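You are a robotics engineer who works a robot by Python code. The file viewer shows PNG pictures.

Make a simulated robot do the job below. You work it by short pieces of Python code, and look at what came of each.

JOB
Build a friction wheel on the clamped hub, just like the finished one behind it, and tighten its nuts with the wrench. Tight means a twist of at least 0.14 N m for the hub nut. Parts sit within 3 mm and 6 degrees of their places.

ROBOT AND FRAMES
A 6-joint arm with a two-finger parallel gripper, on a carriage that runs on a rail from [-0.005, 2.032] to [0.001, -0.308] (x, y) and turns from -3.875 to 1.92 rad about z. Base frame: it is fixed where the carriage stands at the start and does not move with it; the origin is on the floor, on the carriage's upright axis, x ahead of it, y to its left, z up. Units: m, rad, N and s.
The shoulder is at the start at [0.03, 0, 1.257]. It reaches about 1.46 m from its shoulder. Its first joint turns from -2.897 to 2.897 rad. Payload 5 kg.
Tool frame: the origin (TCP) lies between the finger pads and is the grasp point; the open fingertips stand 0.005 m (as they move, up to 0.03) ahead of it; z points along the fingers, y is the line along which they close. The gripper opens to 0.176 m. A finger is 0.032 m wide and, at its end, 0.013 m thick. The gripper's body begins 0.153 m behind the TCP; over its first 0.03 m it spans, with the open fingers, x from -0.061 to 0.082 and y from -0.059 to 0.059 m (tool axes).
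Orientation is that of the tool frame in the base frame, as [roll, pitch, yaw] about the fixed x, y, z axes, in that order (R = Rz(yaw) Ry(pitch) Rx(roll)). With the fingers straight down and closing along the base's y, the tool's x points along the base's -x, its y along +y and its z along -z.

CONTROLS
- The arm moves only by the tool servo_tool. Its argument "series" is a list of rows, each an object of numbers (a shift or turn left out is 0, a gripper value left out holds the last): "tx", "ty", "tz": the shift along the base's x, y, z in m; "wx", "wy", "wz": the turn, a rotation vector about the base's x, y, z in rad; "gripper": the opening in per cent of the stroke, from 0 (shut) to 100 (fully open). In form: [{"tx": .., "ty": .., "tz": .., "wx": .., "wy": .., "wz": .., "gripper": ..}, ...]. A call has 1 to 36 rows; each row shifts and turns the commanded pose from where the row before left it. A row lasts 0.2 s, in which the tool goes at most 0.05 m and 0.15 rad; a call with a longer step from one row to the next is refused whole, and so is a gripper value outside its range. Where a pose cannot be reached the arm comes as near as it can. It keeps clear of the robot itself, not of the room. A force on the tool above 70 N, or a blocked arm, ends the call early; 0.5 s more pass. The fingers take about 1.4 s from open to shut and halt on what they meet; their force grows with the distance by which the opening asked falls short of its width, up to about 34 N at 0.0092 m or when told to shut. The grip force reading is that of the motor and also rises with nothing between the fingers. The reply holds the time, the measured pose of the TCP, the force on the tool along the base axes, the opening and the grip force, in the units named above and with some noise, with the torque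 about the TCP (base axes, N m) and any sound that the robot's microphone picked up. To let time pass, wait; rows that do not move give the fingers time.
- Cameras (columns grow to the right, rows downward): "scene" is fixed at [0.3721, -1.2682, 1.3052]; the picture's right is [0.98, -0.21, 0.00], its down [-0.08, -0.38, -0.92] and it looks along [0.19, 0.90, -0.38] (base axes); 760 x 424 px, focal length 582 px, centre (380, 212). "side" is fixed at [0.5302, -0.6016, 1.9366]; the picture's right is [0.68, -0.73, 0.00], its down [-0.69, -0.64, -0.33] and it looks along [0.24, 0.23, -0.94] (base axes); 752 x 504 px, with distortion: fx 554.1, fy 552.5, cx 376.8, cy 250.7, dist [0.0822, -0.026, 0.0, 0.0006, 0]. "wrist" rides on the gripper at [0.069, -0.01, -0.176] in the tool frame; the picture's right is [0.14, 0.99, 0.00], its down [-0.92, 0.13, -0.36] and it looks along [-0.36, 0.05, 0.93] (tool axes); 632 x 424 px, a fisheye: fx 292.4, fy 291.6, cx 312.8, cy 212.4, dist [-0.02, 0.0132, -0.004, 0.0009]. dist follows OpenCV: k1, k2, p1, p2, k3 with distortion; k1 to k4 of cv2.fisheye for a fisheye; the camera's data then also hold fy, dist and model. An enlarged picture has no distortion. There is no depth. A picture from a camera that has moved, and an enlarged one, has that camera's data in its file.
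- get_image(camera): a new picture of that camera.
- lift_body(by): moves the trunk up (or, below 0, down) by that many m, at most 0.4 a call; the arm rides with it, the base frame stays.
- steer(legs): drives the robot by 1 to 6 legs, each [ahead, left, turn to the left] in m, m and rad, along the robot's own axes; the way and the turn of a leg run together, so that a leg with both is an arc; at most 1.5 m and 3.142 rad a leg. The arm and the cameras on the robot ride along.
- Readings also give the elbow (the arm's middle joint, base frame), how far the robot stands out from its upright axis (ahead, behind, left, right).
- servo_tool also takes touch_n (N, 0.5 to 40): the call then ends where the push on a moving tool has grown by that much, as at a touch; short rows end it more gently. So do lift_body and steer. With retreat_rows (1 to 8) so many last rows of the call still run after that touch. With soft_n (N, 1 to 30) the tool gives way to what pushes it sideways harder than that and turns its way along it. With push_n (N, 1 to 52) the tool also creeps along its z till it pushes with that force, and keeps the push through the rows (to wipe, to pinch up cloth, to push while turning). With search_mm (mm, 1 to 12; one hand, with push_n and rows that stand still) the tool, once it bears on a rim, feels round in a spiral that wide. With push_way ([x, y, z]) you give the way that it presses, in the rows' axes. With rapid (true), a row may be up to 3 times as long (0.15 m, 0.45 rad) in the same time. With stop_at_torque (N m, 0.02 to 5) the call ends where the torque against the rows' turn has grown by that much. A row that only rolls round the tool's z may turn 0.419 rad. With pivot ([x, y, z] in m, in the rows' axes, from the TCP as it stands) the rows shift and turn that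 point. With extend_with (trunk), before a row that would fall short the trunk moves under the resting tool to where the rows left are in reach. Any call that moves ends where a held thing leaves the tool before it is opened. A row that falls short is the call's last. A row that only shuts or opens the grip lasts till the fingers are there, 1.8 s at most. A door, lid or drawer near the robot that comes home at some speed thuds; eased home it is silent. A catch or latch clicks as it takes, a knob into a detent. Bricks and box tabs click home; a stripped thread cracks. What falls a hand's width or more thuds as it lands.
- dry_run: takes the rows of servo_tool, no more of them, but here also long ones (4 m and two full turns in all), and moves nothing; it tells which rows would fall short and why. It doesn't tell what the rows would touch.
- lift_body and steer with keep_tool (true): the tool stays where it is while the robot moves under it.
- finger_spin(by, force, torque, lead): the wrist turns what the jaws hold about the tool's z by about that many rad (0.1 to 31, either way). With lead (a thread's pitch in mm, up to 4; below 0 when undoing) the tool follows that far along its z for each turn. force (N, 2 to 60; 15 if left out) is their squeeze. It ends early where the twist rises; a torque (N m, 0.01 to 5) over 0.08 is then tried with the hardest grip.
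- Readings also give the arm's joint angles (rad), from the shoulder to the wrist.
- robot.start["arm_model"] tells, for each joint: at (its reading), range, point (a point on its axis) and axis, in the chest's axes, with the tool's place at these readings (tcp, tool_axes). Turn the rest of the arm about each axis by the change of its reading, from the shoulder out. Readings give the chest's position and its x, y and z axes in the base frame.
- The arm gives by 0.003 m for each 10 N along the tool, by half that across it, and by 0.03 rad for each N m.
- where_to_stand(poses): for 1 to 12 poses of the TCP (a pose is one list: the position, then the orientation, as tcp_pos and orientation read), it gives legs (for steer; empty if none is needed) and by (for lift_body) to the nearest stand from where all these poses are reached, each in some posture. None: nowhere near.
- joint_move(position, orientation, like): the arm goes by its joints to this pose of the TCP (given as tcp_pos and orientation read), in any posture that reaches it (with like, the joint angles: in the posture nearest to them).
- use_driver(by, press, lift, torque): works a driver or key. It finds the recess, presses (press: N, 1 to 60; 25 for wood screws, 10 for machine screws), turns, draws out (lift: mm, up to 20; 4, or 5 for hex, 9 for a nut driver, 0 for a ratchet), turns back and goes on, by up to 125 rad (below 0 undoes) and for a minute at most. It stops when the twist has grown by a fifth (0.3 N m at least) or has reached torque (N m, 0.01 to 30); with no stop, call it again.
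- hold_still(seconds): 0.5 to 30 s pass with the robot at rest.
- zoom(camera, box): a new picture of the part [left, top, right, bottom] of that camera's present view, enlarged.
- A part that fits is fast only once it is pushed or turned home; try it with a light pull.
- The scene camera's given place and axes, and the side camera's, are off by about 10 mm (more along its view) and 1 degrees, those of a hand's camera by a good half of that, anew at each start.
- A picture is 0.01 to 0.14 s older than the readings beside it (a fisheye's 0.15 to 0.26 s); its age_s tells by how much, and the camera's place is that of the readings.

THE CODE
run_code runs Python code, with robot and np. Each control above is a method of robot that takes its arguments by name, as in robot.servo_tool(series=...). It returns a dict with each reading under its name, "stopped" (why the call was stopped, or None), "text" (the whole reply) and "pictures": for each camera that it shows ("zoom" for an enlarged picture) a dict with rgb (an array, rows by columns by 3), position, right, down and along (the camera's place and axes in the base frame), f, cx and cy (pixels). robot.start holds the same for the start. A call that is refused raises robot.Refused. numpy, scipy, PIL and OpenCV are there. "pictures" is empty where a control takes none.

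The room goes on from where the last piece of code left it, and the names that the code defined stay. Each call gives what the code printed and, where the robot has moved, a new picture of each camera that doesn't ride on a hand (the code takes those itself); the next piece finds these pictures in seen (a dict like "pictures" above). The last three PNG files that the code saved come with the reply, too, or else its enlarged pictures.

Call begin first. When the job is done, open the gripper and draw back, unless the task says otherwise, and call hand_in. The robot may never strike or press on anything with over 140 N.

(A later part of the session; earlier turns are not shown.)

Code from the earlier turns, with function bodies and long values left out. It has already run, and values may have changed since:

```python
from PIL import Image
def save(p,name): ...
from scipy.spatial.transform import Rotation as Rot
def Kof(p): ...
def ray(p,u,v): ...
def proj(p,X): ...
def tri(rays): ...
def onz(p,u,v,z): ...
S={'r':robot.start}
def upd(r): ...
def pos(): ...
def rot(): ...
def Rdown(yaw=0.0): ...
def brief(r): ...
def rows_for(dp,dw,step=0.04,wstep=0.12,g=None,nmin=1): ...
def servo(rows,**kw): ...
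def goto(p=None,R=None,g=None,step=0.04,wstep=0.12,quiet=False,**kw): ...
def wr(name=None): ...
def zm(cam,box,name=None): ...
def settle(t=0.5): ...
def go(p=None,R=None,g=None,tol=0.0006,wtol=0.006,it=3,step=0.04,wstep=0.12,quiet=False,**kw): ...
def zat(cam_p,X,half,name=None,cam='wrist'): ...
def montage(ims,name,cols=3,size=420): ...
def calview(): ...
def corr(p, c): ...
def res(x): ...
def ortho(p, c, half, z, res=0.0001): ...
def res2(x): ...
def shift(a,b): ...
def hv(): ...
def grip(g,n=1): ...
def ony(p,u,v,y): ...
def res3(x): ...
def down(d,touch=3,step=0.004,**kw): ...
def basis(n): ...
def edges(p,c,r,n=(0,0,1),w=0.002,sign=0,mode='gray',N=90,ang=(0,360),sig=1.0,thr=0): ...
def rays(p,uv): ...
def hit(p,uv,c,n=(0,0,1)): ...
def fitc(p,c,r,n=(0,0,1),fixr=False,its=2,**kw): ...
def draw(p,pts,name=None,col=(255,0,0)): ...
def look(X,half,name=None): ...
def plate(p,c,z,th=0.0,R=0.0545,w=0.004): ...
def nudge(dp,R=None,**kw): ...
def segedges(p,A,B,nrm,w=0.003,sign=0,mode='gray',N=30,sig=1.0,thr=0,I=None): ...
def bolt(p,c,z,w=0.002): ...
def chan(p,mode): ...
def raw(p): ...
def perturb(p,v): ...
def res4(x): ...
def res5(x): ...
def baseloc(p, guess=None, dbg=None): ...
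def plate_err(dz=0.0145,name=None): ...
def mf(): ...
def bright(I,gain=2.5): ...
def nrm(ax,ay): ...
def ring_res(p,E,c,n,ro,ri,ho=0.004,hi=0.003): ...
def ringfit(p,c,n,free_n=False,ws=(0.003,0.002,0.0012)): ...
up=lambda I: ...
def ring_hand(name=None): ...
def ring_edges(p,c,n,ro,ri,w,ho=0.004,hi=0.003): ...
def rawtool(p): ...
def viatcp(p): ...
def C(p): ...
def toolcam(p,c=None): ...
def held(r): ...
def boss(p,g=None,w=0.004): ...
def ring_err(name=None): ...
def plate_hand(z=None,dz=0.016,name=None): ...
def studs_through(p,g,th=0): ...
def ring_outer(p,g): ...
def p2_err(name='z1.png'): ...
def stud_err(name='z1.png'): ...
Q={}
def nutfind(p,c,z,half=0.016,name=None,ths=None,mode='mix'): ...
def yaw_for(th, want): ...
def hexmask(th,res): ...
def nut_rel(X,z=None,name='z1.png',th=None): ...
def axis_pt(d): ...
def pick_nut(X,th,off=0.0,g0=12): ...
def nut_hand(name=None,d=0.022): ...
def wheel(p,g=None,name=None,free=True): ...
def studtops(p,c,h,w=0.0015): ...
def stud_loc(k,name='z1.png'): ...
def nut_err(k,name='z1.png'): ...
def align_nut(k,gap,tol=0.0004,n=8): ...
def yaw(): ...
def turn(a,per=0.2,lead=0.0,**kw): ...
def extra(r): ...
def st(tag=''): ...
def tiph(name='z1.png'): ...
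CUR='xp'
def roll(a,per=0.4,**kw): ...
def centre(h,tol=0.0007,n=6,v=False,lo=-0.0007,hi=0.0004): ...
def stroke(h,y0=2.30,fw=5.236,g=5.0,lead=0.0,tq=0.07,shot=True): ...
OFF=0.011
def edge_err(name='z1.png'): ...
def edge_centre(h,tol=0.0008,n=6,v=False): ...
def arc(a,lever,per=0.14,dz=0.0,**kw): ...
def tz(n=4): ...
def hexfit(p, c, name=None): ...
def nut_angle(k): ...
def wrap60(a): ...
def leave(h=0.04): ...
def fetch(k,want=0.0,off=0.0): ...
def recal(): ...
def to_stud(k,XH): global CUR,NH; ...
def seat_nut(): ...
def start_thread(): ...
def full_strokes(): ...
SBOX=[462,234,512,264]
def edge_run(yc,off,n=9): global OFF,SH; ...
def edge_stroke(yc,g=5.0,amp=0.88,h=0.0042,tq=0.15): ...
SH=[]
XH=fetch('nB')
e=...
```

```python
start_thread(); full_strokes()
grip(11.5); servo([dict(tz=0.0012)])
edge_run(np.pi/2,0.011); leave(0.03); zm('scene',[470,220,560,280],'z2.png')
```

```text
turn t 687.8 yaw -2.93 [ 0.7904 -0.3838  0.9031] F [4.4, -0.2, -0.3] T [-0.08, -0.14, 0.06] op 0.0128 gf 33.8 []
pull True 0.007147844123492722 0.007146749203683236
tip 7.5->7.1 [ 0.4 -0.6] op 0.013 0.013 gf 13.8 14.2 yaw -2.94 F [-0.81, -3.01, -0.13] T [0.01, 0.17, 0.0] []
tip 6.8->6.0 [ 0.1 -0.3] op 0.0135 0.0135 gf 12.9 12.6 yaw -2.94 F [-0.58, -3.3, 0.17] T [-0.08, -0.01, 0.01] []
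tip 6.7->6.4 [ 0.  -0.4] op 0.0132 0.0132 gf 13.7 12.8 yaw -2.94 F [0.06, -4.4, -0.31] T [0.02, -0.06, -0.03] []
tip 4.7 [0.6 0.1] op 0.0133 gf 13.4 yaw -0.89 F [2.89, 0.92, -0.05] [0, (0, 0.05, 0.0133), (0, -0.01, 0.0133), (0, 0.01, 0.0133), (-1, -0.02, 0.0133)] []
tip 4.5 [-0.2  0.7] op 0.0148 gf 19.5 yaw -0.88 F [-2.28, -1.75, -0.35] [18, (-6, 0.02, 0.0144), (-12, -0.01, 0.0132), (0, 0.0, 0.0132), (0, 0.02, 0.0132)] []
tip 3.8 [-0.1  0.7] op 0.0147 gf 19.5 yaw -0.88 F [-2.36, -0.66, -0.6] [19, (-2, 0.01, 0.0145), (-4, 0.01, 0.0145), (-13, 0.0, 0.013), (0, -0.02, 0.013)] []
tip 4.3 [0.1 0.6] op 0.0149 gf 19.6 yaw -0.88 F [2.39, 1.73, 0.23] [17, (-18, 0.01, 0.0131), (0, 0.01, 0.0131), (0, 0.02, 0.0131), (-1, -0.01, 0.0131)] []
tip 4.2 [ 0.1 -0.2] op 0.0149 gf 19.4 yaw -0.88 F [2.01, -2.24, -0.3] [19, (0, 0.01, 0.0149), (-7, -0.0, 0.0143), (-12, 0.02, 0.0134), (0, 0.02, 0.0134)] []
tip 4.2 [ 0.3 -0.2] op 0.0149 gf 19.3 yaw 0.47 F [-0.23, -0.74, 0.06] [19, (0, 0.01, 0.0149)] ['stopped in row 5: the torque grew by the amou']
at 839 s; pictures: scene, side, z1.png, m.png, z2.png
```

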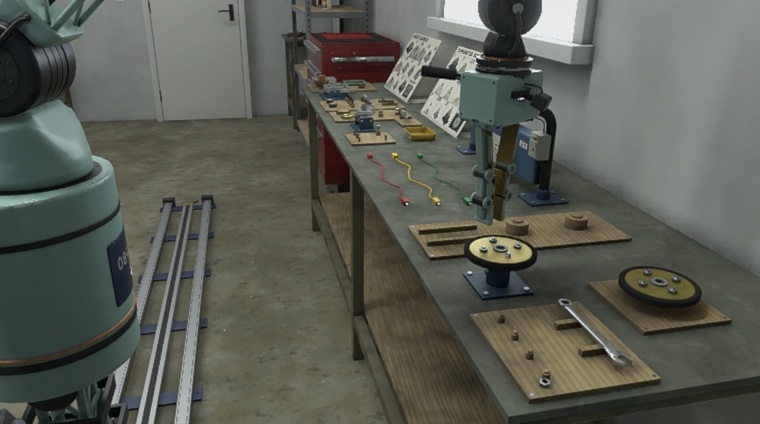

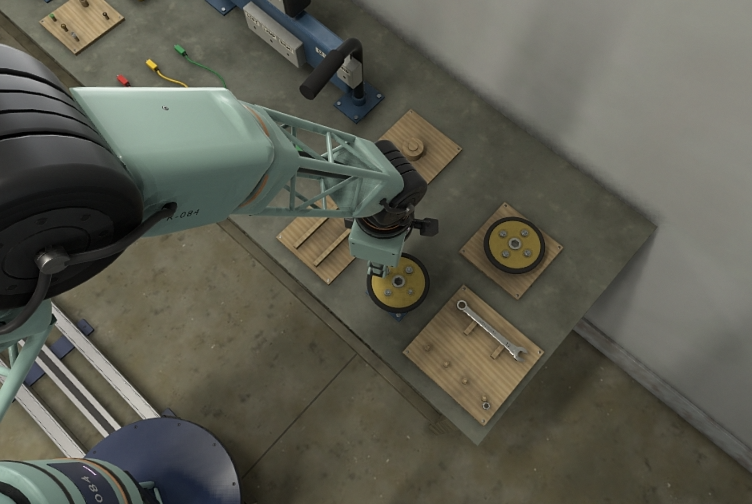

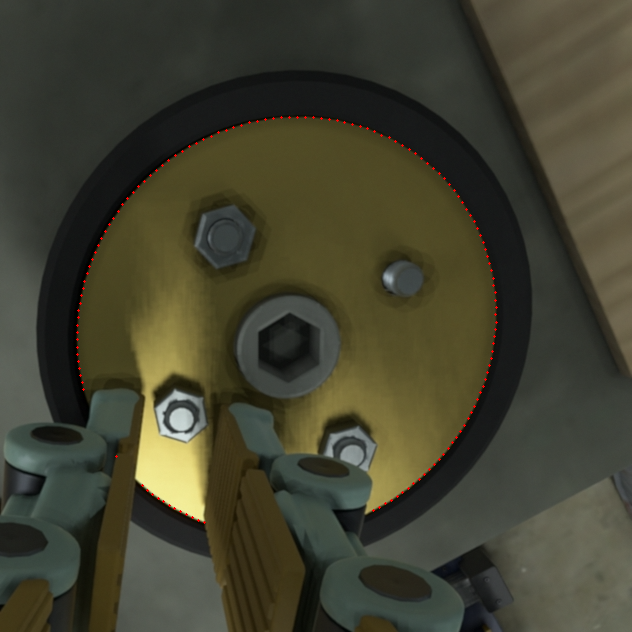

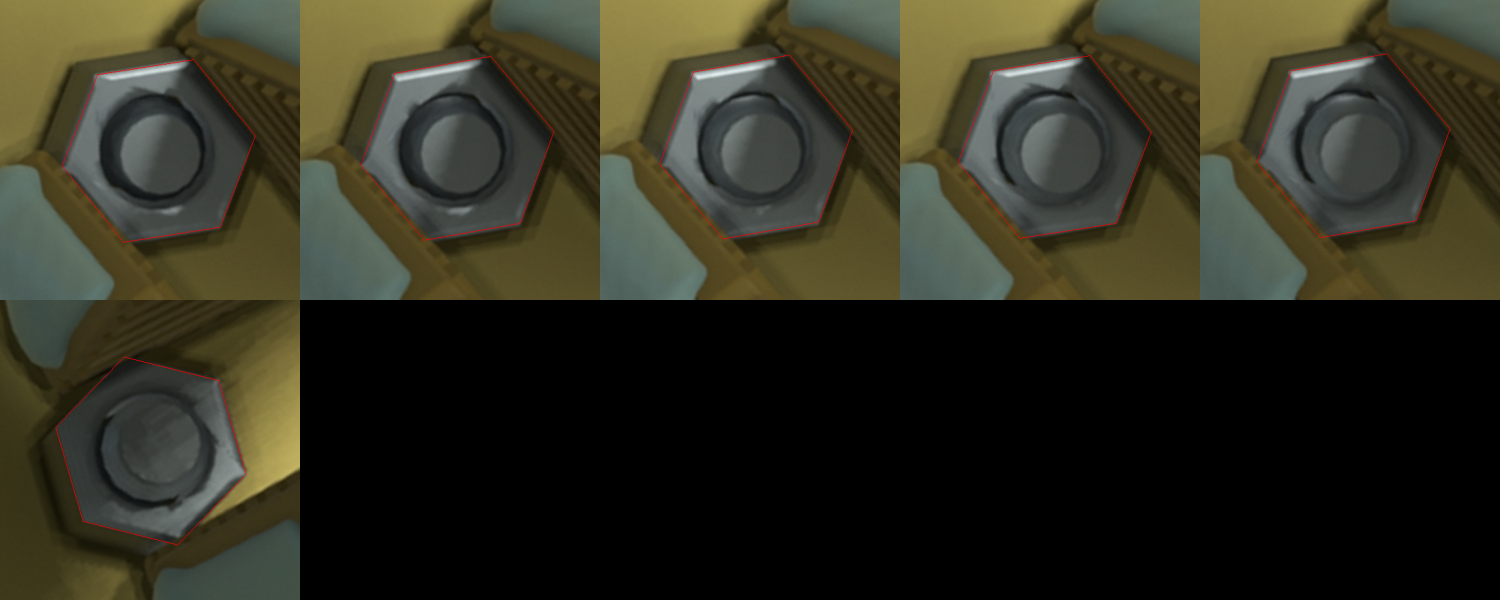

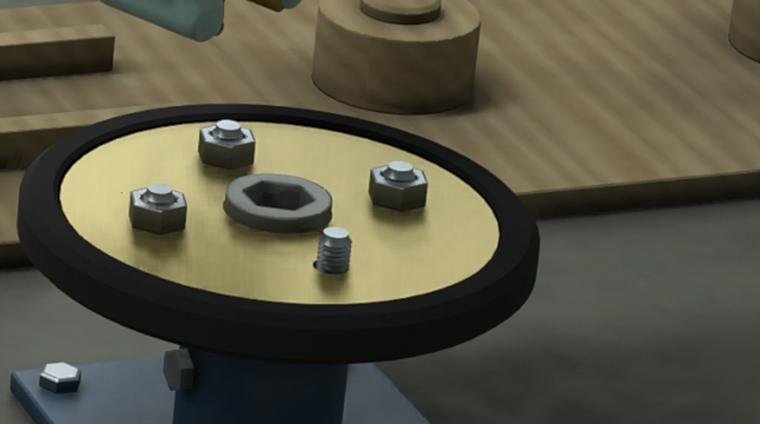

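```python
t,e=edge_err(); servo(rows_for(np.array([e[0],e[1],0.013-t]),np.zeros(3),step=0.006),touch_n=5)
OFF=0.011; SH=[]; edge_centre(0.0085,n=5); edge_centre(0.0042,n=4)
for i in range(2):
    if edge_stroke(np.pi/2,tq=0.18): break
leave(0.03); zm('scene',[470,220,560,280],'z2.png')
```

```text
tip 4.2 [-0.4 -0.5] op 0.0136 gf 15.8 yaw 0.44 F [-2.6, -1.2, 2.18] [-3, (11, 0.03, 0.0085)] []
at 855 s; pictures: scene, side, z1.png, z2.png
```

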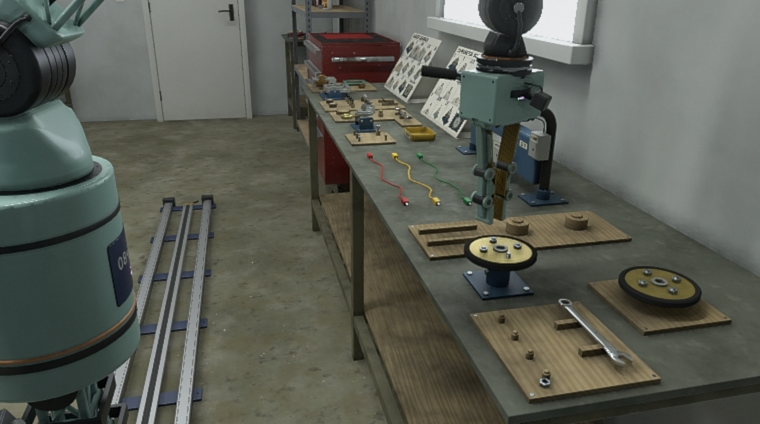

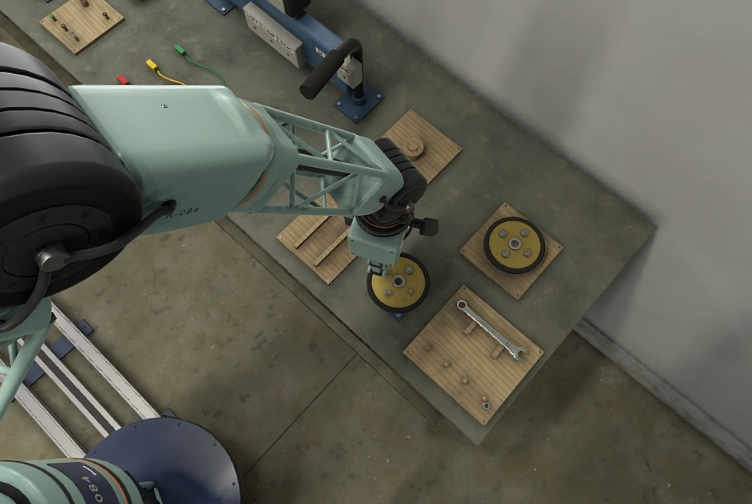

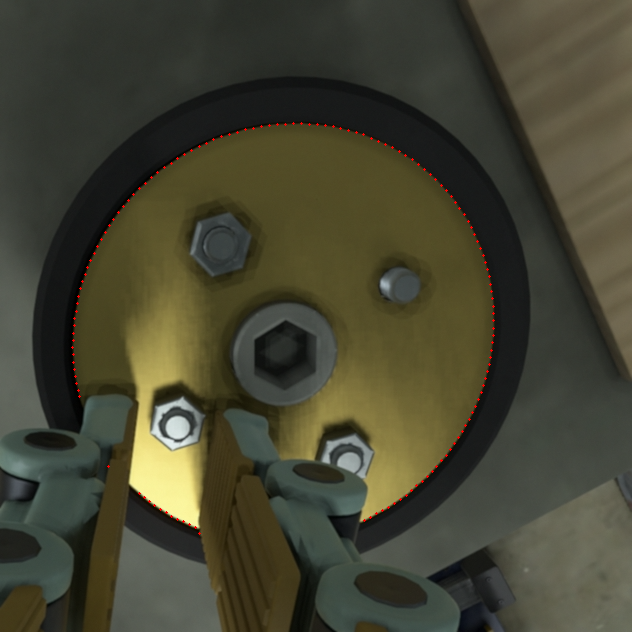

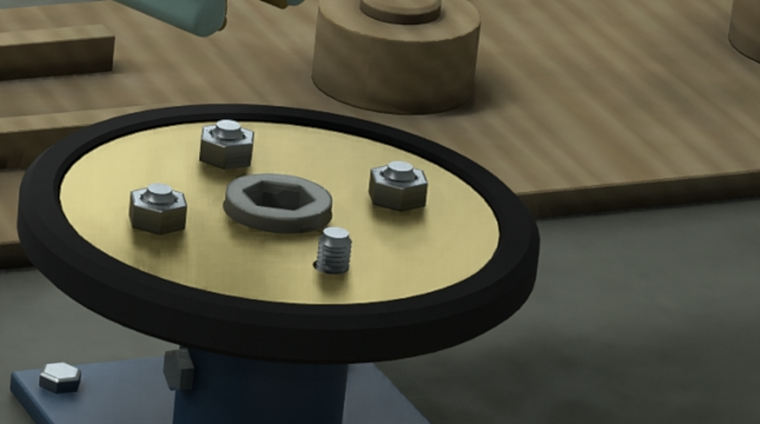

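```python
XH=None
y=yaw_for(Q['nAth'],np.radians(60)); print(np.degrees(y))
X=Q['nA'].copy(); X[2]=0.8165; T=X-Rdown(y).apply([-0.009,0,0])
roll(y-yaw(),per=0.3); go([T[0],T[1],0.92],Rdown(y),g=12,it=0); go([T[0],T[1],0.857],Rdown(y),it=0,step=0.015)
X,th,s,p=nut_rel(X); print(X,np.degrees(th),s); save(p,'z2.png')
```

```text
60.00000000000001
t 859.0 p [0.7262, -0.7074, 0.9213] o [-3.14, 0.004, -2.091] F [-1.0, -0.1, 0.3] T [-0.01, -0.02, 0.02] open 0.021 gf 0.1 stop None 
t 861.0 p [0.7309, -0.7105, 0.8551] o [-3.14, 0.004, -2.091] F [-0.2, -0.8, 0.0] T [0.0, -0.03, 0.0] open 0.021 gf 0.1 stop None 
[ 0.7336 -0.7016  0.8165] 28.0 0.97401017
at 861 s; pictures: scene, side, z1.png, z2.png
```

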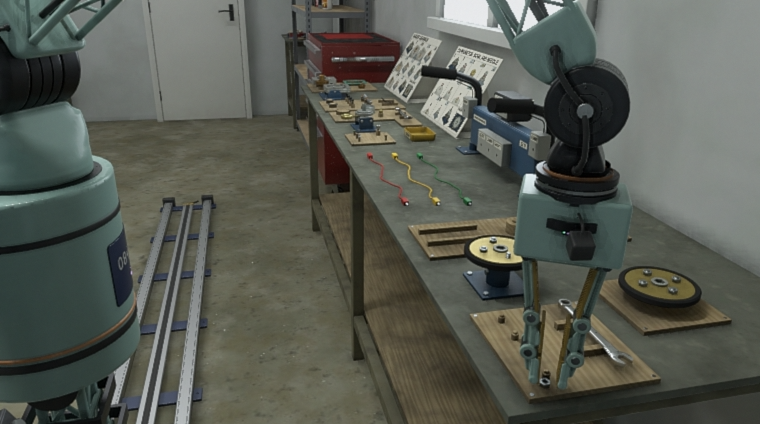

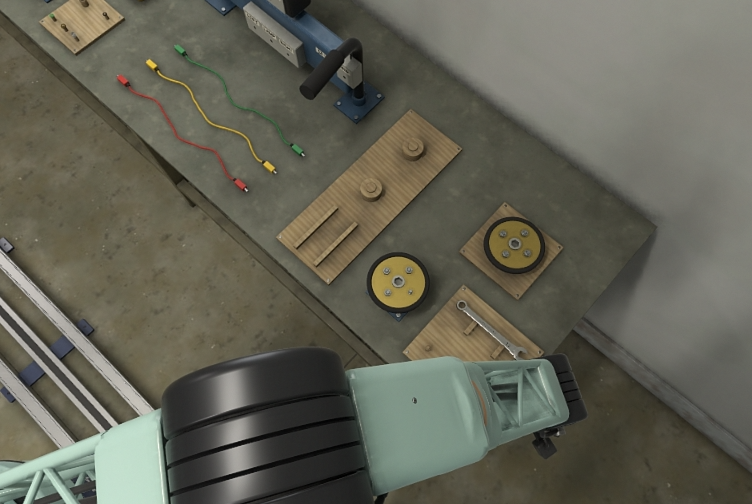

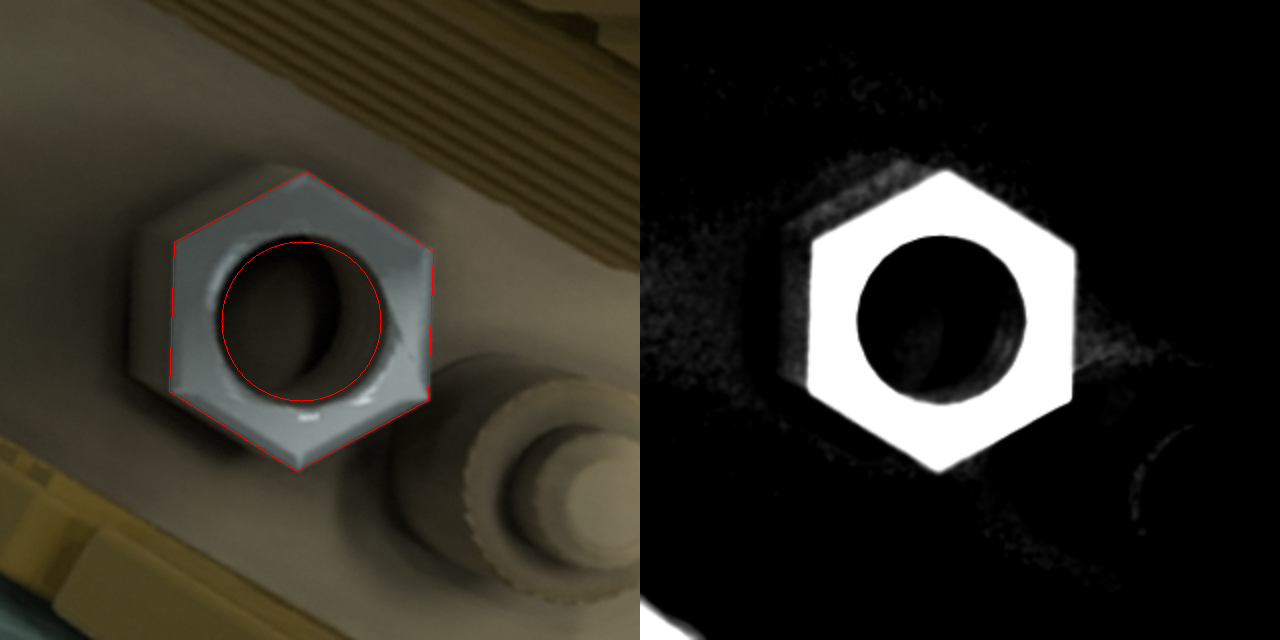

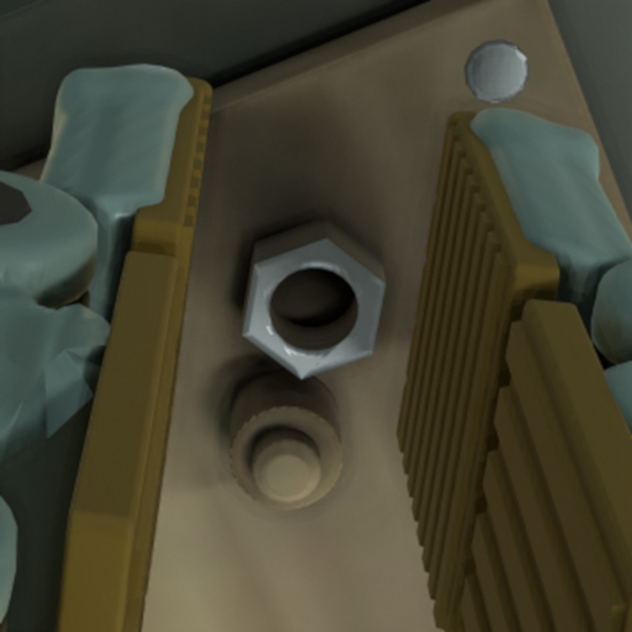

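```python
nudge([0,0,0],Rdown(yaw_for(th,y)))
X,th,zt=pick_nut(X,th,0.0)
grip(8.5); grip(0); settle(); st('grip')
r=servo([dict(tz=0.002)]*9,touch_n=6); settle(); st('lift'); XH,th,s,z=nut_hand('z2.png'); print('in hand',XH,np.degrees(th),s,S['r']['opening']); save(z,'z3.png')
```

```text
touch True [ 0.7335 -0.6998  0.8376]
  [0.16 0.74 0.  ] -1.1 28.0 0.99 [0.31, -0.14, -0.14]
  [0.87 0.47 0.01] 0.9 28.0 0.98 [0.1, 0.25, 0.14]
  [0.45 0.09 0.  ] 0.4 28.0 0.98 [0.12, -0.29, -0.12]
  [-1.15 -0.5  -0.01] -0.5 28.0 0.98 [0.0, 0.2, 0.37]
  [0.01 0.13 0.  ] -0.6 28.0 0.98 [0.24, 0.01, 0.09]
grip t 873.8 yaw 1.01 [ 0.7322 -0.701   0.8386] F [0.1, 0.2, -0.31] T [-0.02, 0.02, 0.02] op 0.0128 gf 33.7 []
lift t 876.5 yaw 1.01 [ 0.7324 -0.7017  0.857 ] F [-0.01, 0.0, -0.16] T [0.01, 0.0, 0.0] op 0.0128 gf 33.3 []
in hand [ 0.0001 -0.0001  0.022 ] 29.000000000000004 0.6162196 0.0128
at 877 s; pictures: scene, side, z1.png, z2.png, z3.png
```

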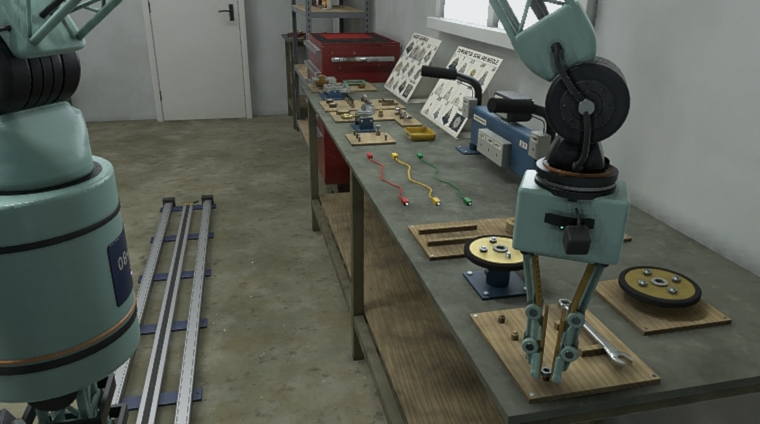

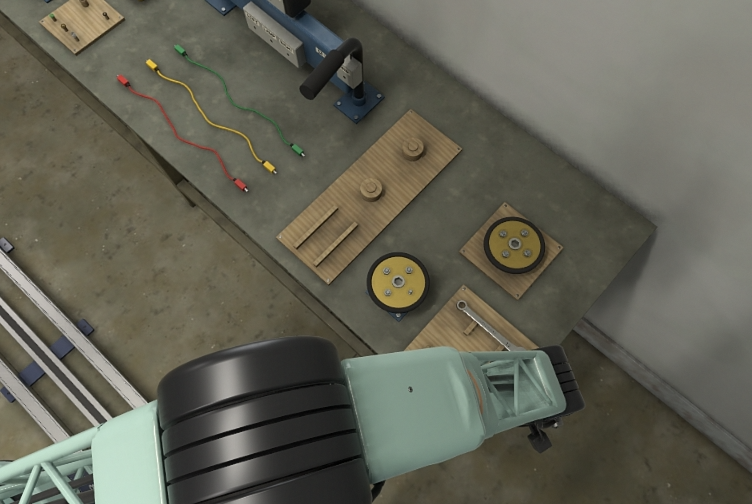

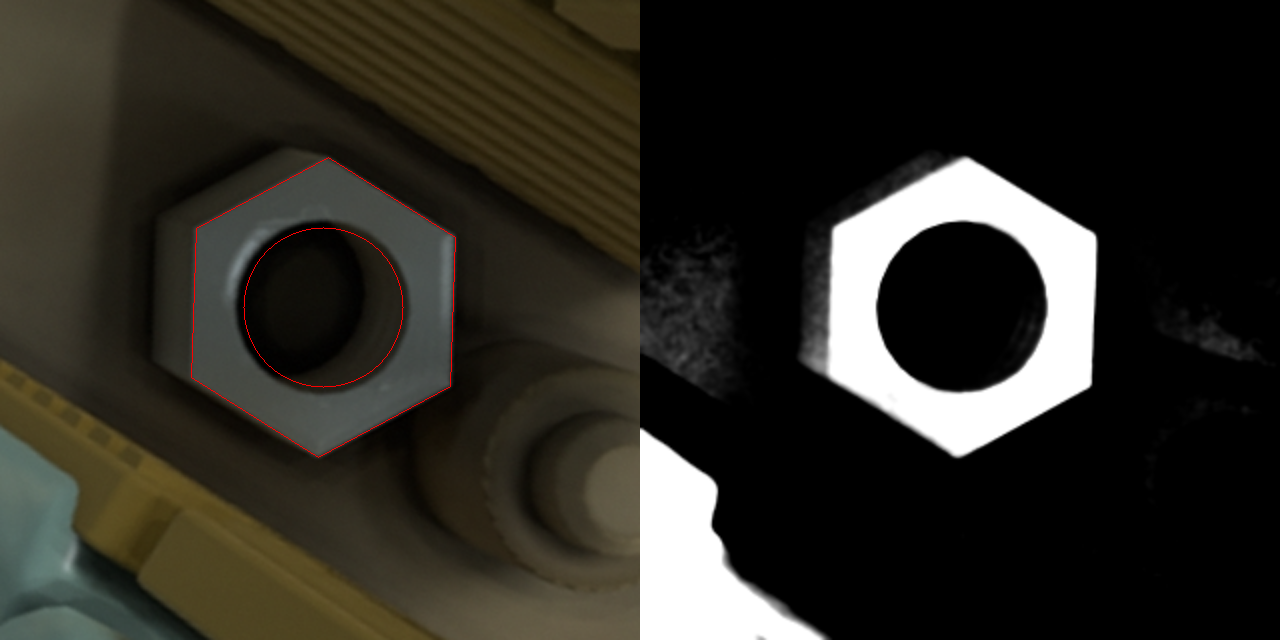

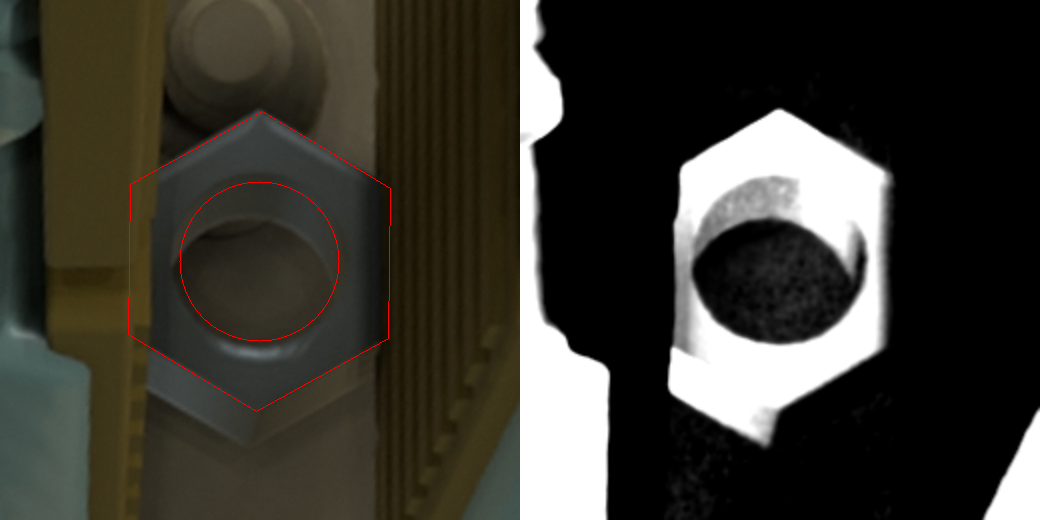

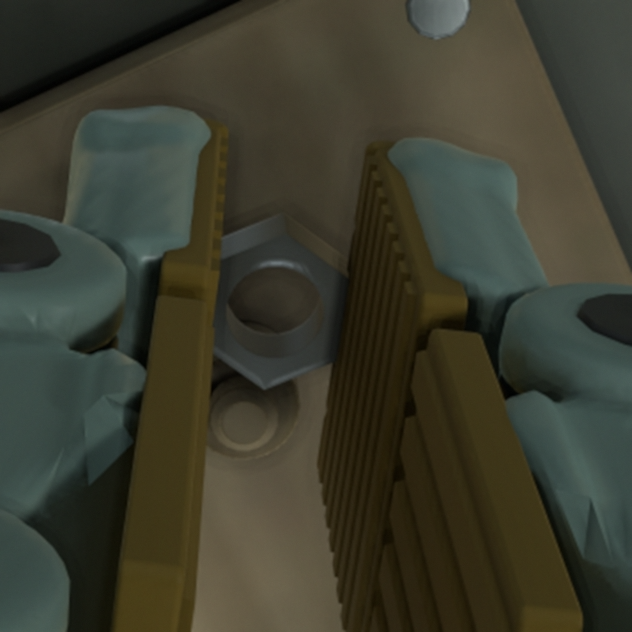

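```python
e=to_stud('ym',XH)
e=seat_nut()
if e[2]>-0.001:
    r=servo([{}]*4,push_n=2); settle(); e,m=nut_err(CUR); st(); print(e*1e3)
zm('wrist',[295,175,355,235],'z2.png')
```

```text
[[32.22, -0.19], [-0.02, 32.03], [-32.26, -0.19], [-0.03, -32.42]] [1. 1. 1. 1.]
shift [-0.0249 -0.1904]
  [-0.17  3.06 -7.66] 108 [ 0.7886 -0.4499  0.9136] [0.21, -0.04, 0.01] [-3.137, 0.003, -0.835]
  [-0.57  1.05 -5.51] 107 [ 0.7899 -0.4484  0.9128] [-0.15, 0.36, -0.06] [-3.137, 0.003, -0.835]
  [ 0.28 -0.06 -4.45] 109 [ 0.7893 -0.4481  0.9104] [0.19, -0.02, -0.41] [-3.137, 0.003, -0.835]
  [ 0.28 -0.06 -4.45] [0.19, -0.02, -0.41]
  [ 0.43 -0.09 -3.  ] [0.01, 0.28, 0.16]
  [ 0.48 -0.1  -1.97] [-0.04, 0.16, -0.08]
  [ 0.24  0.06 -1.16] [0.66, -0.65, 0.72]
  [-0.57  0.31 -0.04] [0.06, -2.58, -0.09]
  [-0.48  0.54  1.22] [-0.41, -1.59, 0.26]
 t 894.9 yaw 2.31 [ 0.7903 -0.448   0.9048] F [-1.17, -4.21, 2.55] T [-0.1, 0.04, 0.01] op 0.0128 gf 33.7 []
[-0.458   0.557   1.1173]
at 895 s; pictures: scene, side, z3.png, z1.png, z2.png
```

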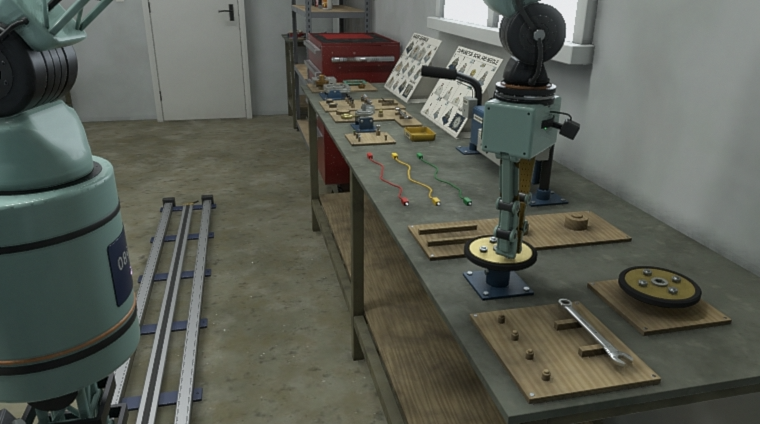

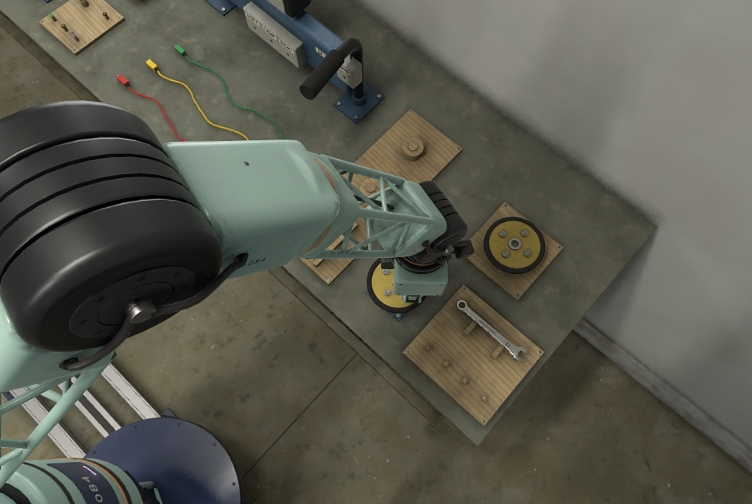

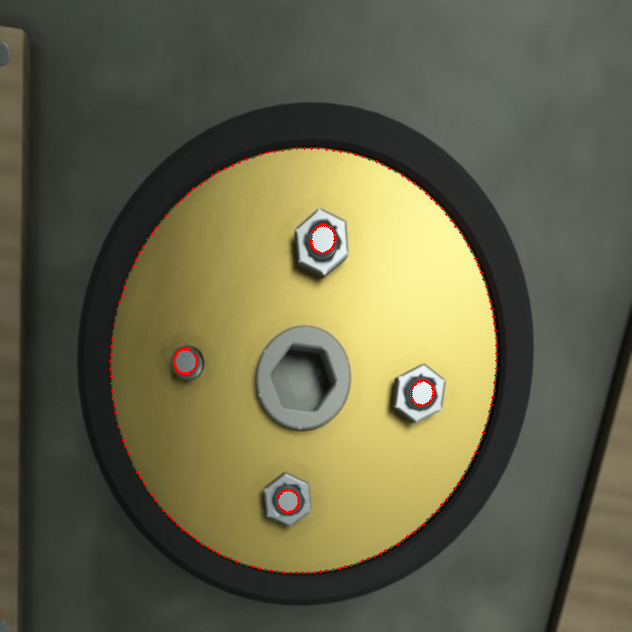

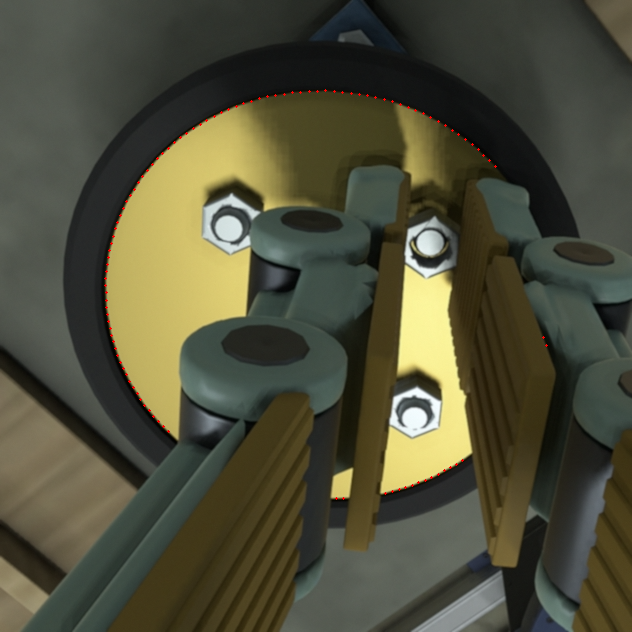

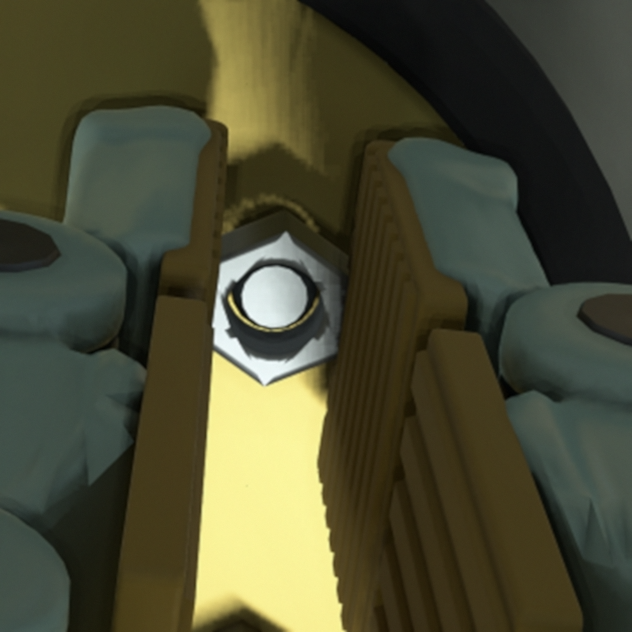

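```python
servo([dict(ty=-0.0008,tx=-0.0002)]); settle(); st()
start_thread(); full_strokes()
grip(11.5); servo([dict(tz=0.0012)])
edge_run(-np.pi/2,0.011); leave(0.03); zm('scene',[470,220,560,280],'z2.png')
```

```text
t 895.7 yaw 2.31 [ 0.7903 -0.448   0.9048] F [-0.69, -0.88, 2.81] T [-0.08, 0.04, -0.03] op 0.0128 gf 33.1 []
turn t 901.6 yaw -2.92 [ 0.7903 -0.4475  0.9047] F [0.2, 0.1, -0.3] T [0.06, -0.01, 0.03] op 0.0128 gf 33.7 []
pull True 0.007382493225914602 0.007510916736997933
tip 7.8->7.3 [0.  0.1] op 0.0132 0.0132 gf 13.8 14.3 yaw -2.94 F [0.53, 0.56, -0.12] T [0.04, 0.05, -0.03] []
tip 6.4->5.9 [-0.3  0.3] op 0.013 0.013 gf 12.7 12.8 yaw -2.94 F [4.62, -0.44, 0.45] T [-0.07, -0.07, 0.0] []
tip 6.4->5.8 [0.1 0.2] op 0.0133 0.0133 gf 13.0 13.0 yaw -2.95 F [0.45, -3.49, -0.41] T [-0.13, -0.18, 0.03] []
tip 4.4 [ 0.4 -0.1] op 0.0133 gf 13.5 yaw -0.88 F [-1.94, 1.66, -2.48] [0, (0, -0.01, 0.0133), (0, -0.03, 0.0133), (1, 0.04, 0.0133), (-1, 0.0, 0.0133)] []
tip 4.2 [ 0.7 -0.1] op 0.0147 gf 18.9 yaw -0.88 F [-3.91, 0.7, 0.55] [19, (-5, 0.02, 0.0145), (-14, 0.01, 0.0134), (0, -0.01, 0.0134), (0, 0.01, 0.0134)] []
tip 4.3 [ 0.2 -0.2] op 0.0149 gf 19.3 yaw -0.88 F [-0.49, 1.05, -0.8] [19, (-1, -0.01, 0.0149), (-2, 0.03, 0.0143), (-3, 0.0, 0.0143), (-13, -0.01, 0.0134)] []
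tip 4.0 [0.2 0.4] op 0.0144 gf 19.0 yaw -0.88 F [1.99, 1.12, -0.15] [18, (-1, -0.02, 0.0144), (-10, 0.01, 0.0132), (-8, 0.02, 0.0132), (0, -0.0, 0.0132)] []
tip 3.9 [ 0.1 -0.2] op 0.0147 gf 19.8 yaw -0.88 F [-0.74, 0.01, -2.52] [19, (-2, 0.05, 0.0142), (-2, -0.0, 0.0142), (-14, 0.02, 0.0132), (-1, 0.02, 0.0132)] []
tip 4.1 [-0.2 -0. ] op 0.0146 gf 20.0 yaw -0.00 F [-0.03, 0.54, 0.18] [20, (1, 0.02, 0.0146), (24, -0.05, 0.0144)] []
at 1054 s; pictures: scene, side, z1.png, m.png, z2.png
```

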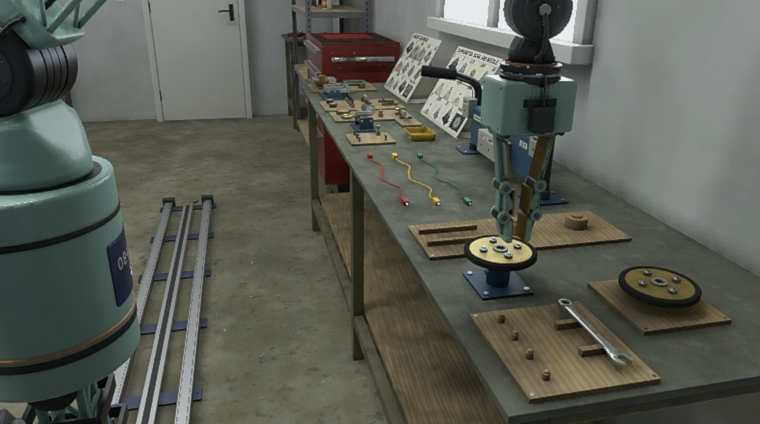

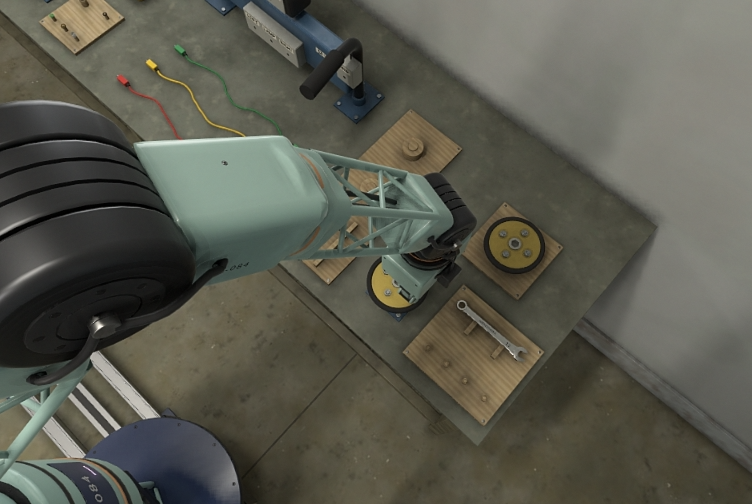

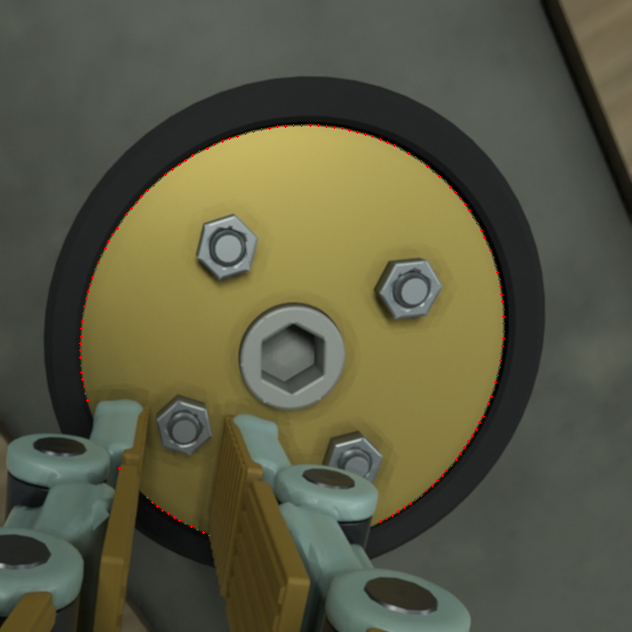

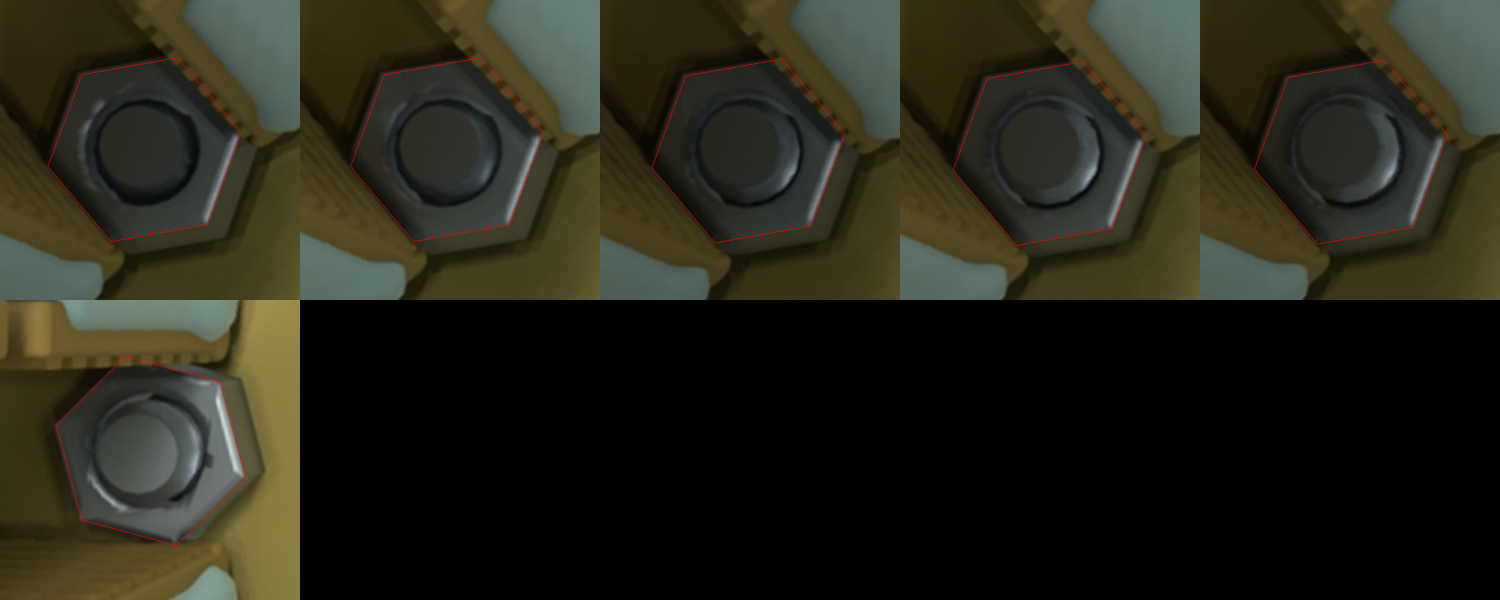

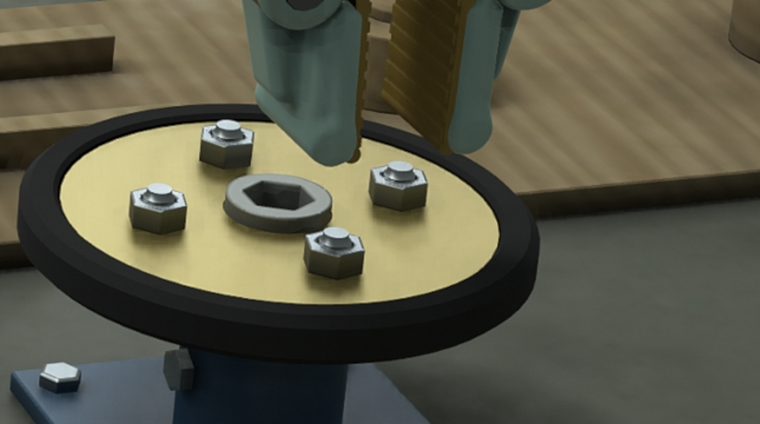

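```python
goto([pos()[0],pos()[1],0.94],g=100,quiet=True); roll(0-yaw(),per=0.3)
WV=[]
go([0.925,-0.545,0.92],Rdown(0),it=0); WV.append(look([0.853,-0.545,0.825],0.025)); WV.append(look([0.853,-0.61,0.822],0.10))
go([0.925,-0.68,0.92],Rdown(0),it=0); WV.append(look([0.855,-0.685,0.822],0.025))
# slanted view from the near side
Rs=Rot.from_euler('y',-0.45)*Rdown(0)
go([0.76,-0.61,0.90],Rs,it=0); WV.append(look([0.853,-0.61,0.822],0.10,'z1.png')); WV.append(look([0.853,-0.55,0.822],0.035,'z2.png'))
montage([p['rgb'] for p in WV[:3]],'m.png',cols=3,size=520)
```

```text
t 1059.5 p [0.9266, -0.5424, 0.92] o [-3.14, -0.001, 3.132] F [-0.8, -0.1, 0.2] T [-0.02, 0.01, -0.03] open 0.1755 gf 0.1 stop None 
t 1061.2 p [0.923, -0.6817, 0.9204] o [-3.141, -0.003, -3.14] F [-0.7, -1.0, -0.2] T [0.04, -0.01, -0.03] open 0.1755 gf 0.1 stop None 
t 1063.8 p [0.7604, -0.6084, 0.8998] o [-3.141, 0.454, 3.139] F [0.3, -0.6, 0.1] T [-0.02, -0.01, 0.01] open 0.1755 gf 0.1 stop None
at 1064 s; pictures: scene, side, z1.png, z2.png, m.png
```

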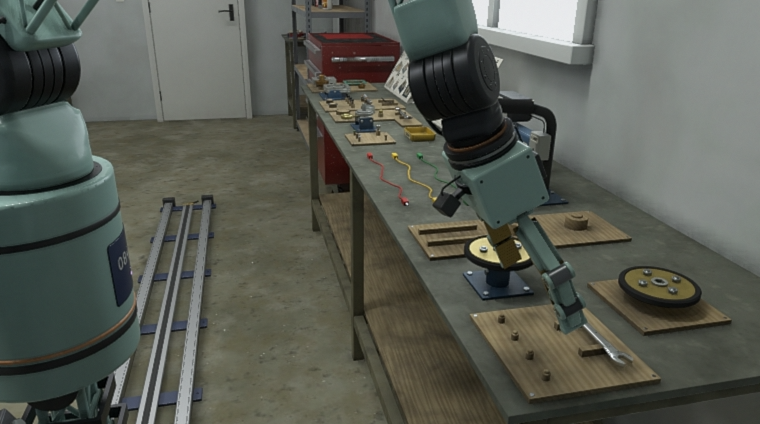

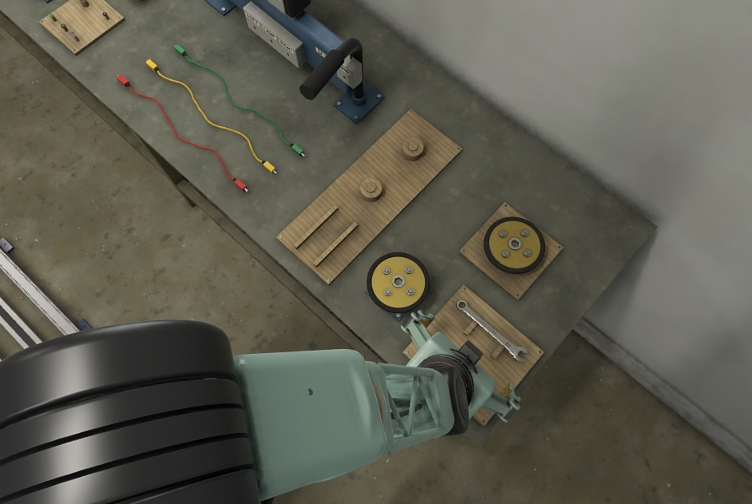

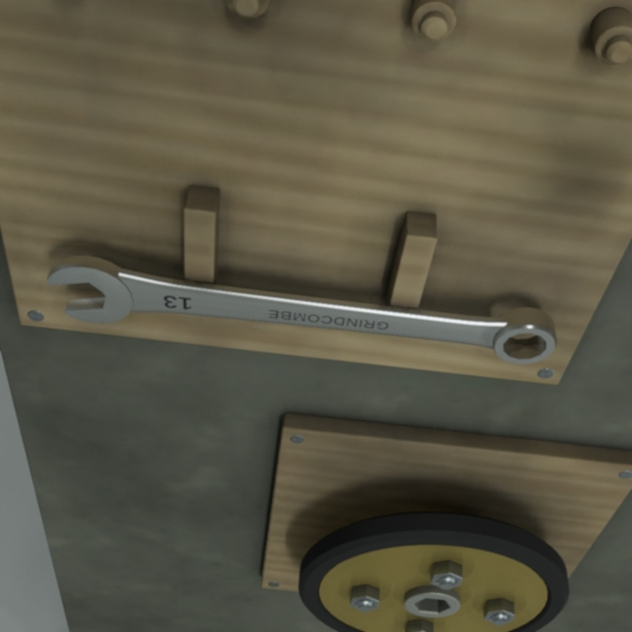

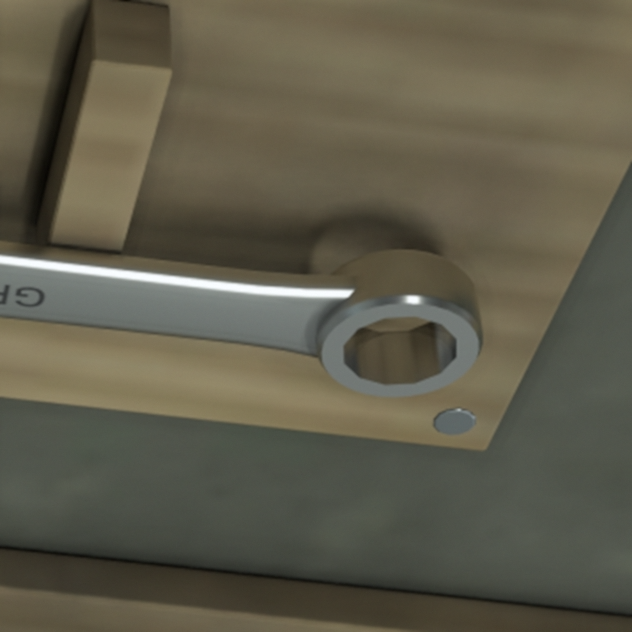

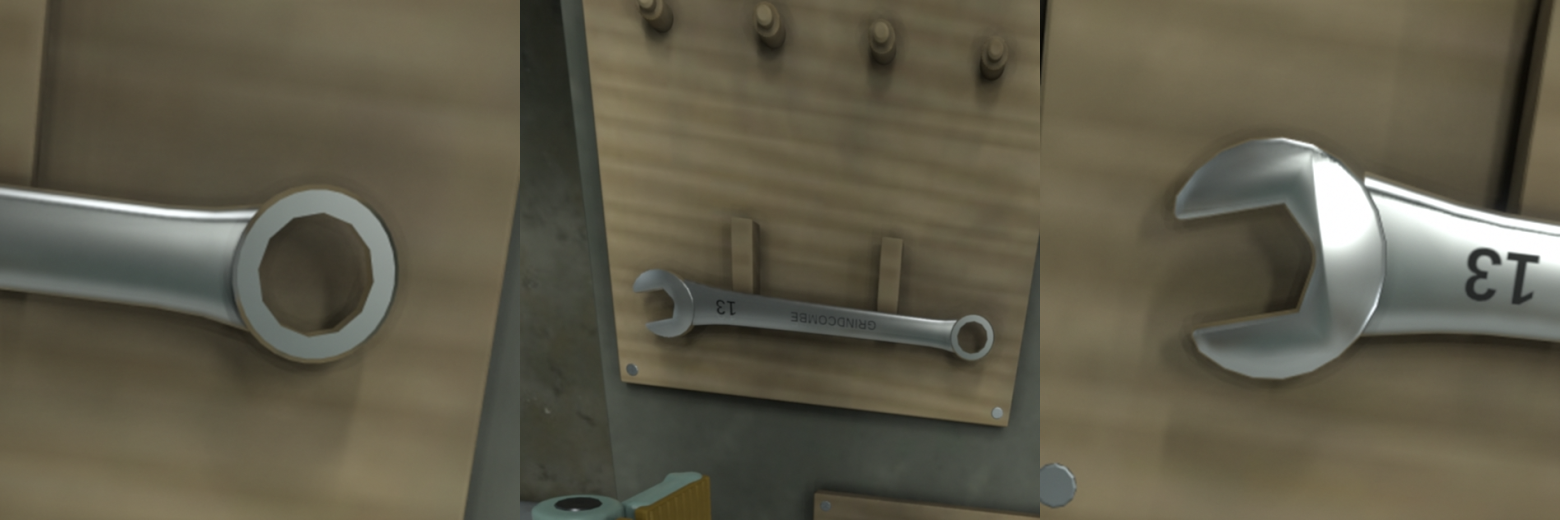

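```python
k=632/520
print('ring',tri([ray(WV[0],316*k,274*k),ray(WV[4],400,351)]))
print('13',tri([ray(WV[1],(726-520)*k,307*k),ray(WV[3],177,302),ray(WV[2],(1503-1040)*k,276*k)]))
print('jaw tip',tri([ray(WV[1],(646-520)*k,324*k),ray(WV[3],66,309),ray(WV[2],(1194-1040)*k,334*k)]))
print('rest',tri([ray(WV[1],(741-520)*k,219*k),ray(WV[3],201,209)]),tri([ray(WV[1],(892-520)*k,239*k),ray(WV[3],421,237)]))
WG=np.array([0.8535,-0.615,0.822])
go([0.80,-0.615,0.94],Rdown(0),g=16,it=0,quiet=True); roll(np.pi/2-yaw(),per=0.3)
go([WG[0],WG[1],0.90],Rdown(np.pi/2),it=0,quiet=True); go([WG[0],WG[1],0.862],Rdown(np.pi/2),it=1,step=0.015)
p=look([0.854,-0.65,0.822],0.065,'z1.png'); WPICK=p
Image.fromarray(ortho(p,[0.854,-0.65],0.06,0.8225,res=0.000125)).save('z2.png')
```

```text
ring (array([ 0.8524, -0.5377,  0.8272]), [5.8886203876251064e-05, 5.8886203876381447e-05])
13 (array([ 0.8526, -0.6576,  0.8247]), [0.0002010783357103381, 0.00012817273471499207, 0.000201862677539054])
jaw tip (array([ 0.8649, -0.6972,  0.8232]), [0.00018874273984195063, 0.0003671702453350804, 0.00028078289189668935])
rest (array([ 0.8139, -0.651 ,  0.8193]), [0.0003378161922734552, 0.00033781619227344137]) (array([ 0.8141, -0.5808,  0.8197]), [0.0001172871143036057, 0.00011728711430351232])
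t 1072.0 p [0.8553, -0.6151, 0.8601] o [-3.138, -0.003, -1.571] F [0.5, -0.4, -0.7] T [0.0, 0.01, 0.0] open 0.0283 gf 0.0 stop None
at 1072 s; pictures: scene, side, z1.png, z2.png
```

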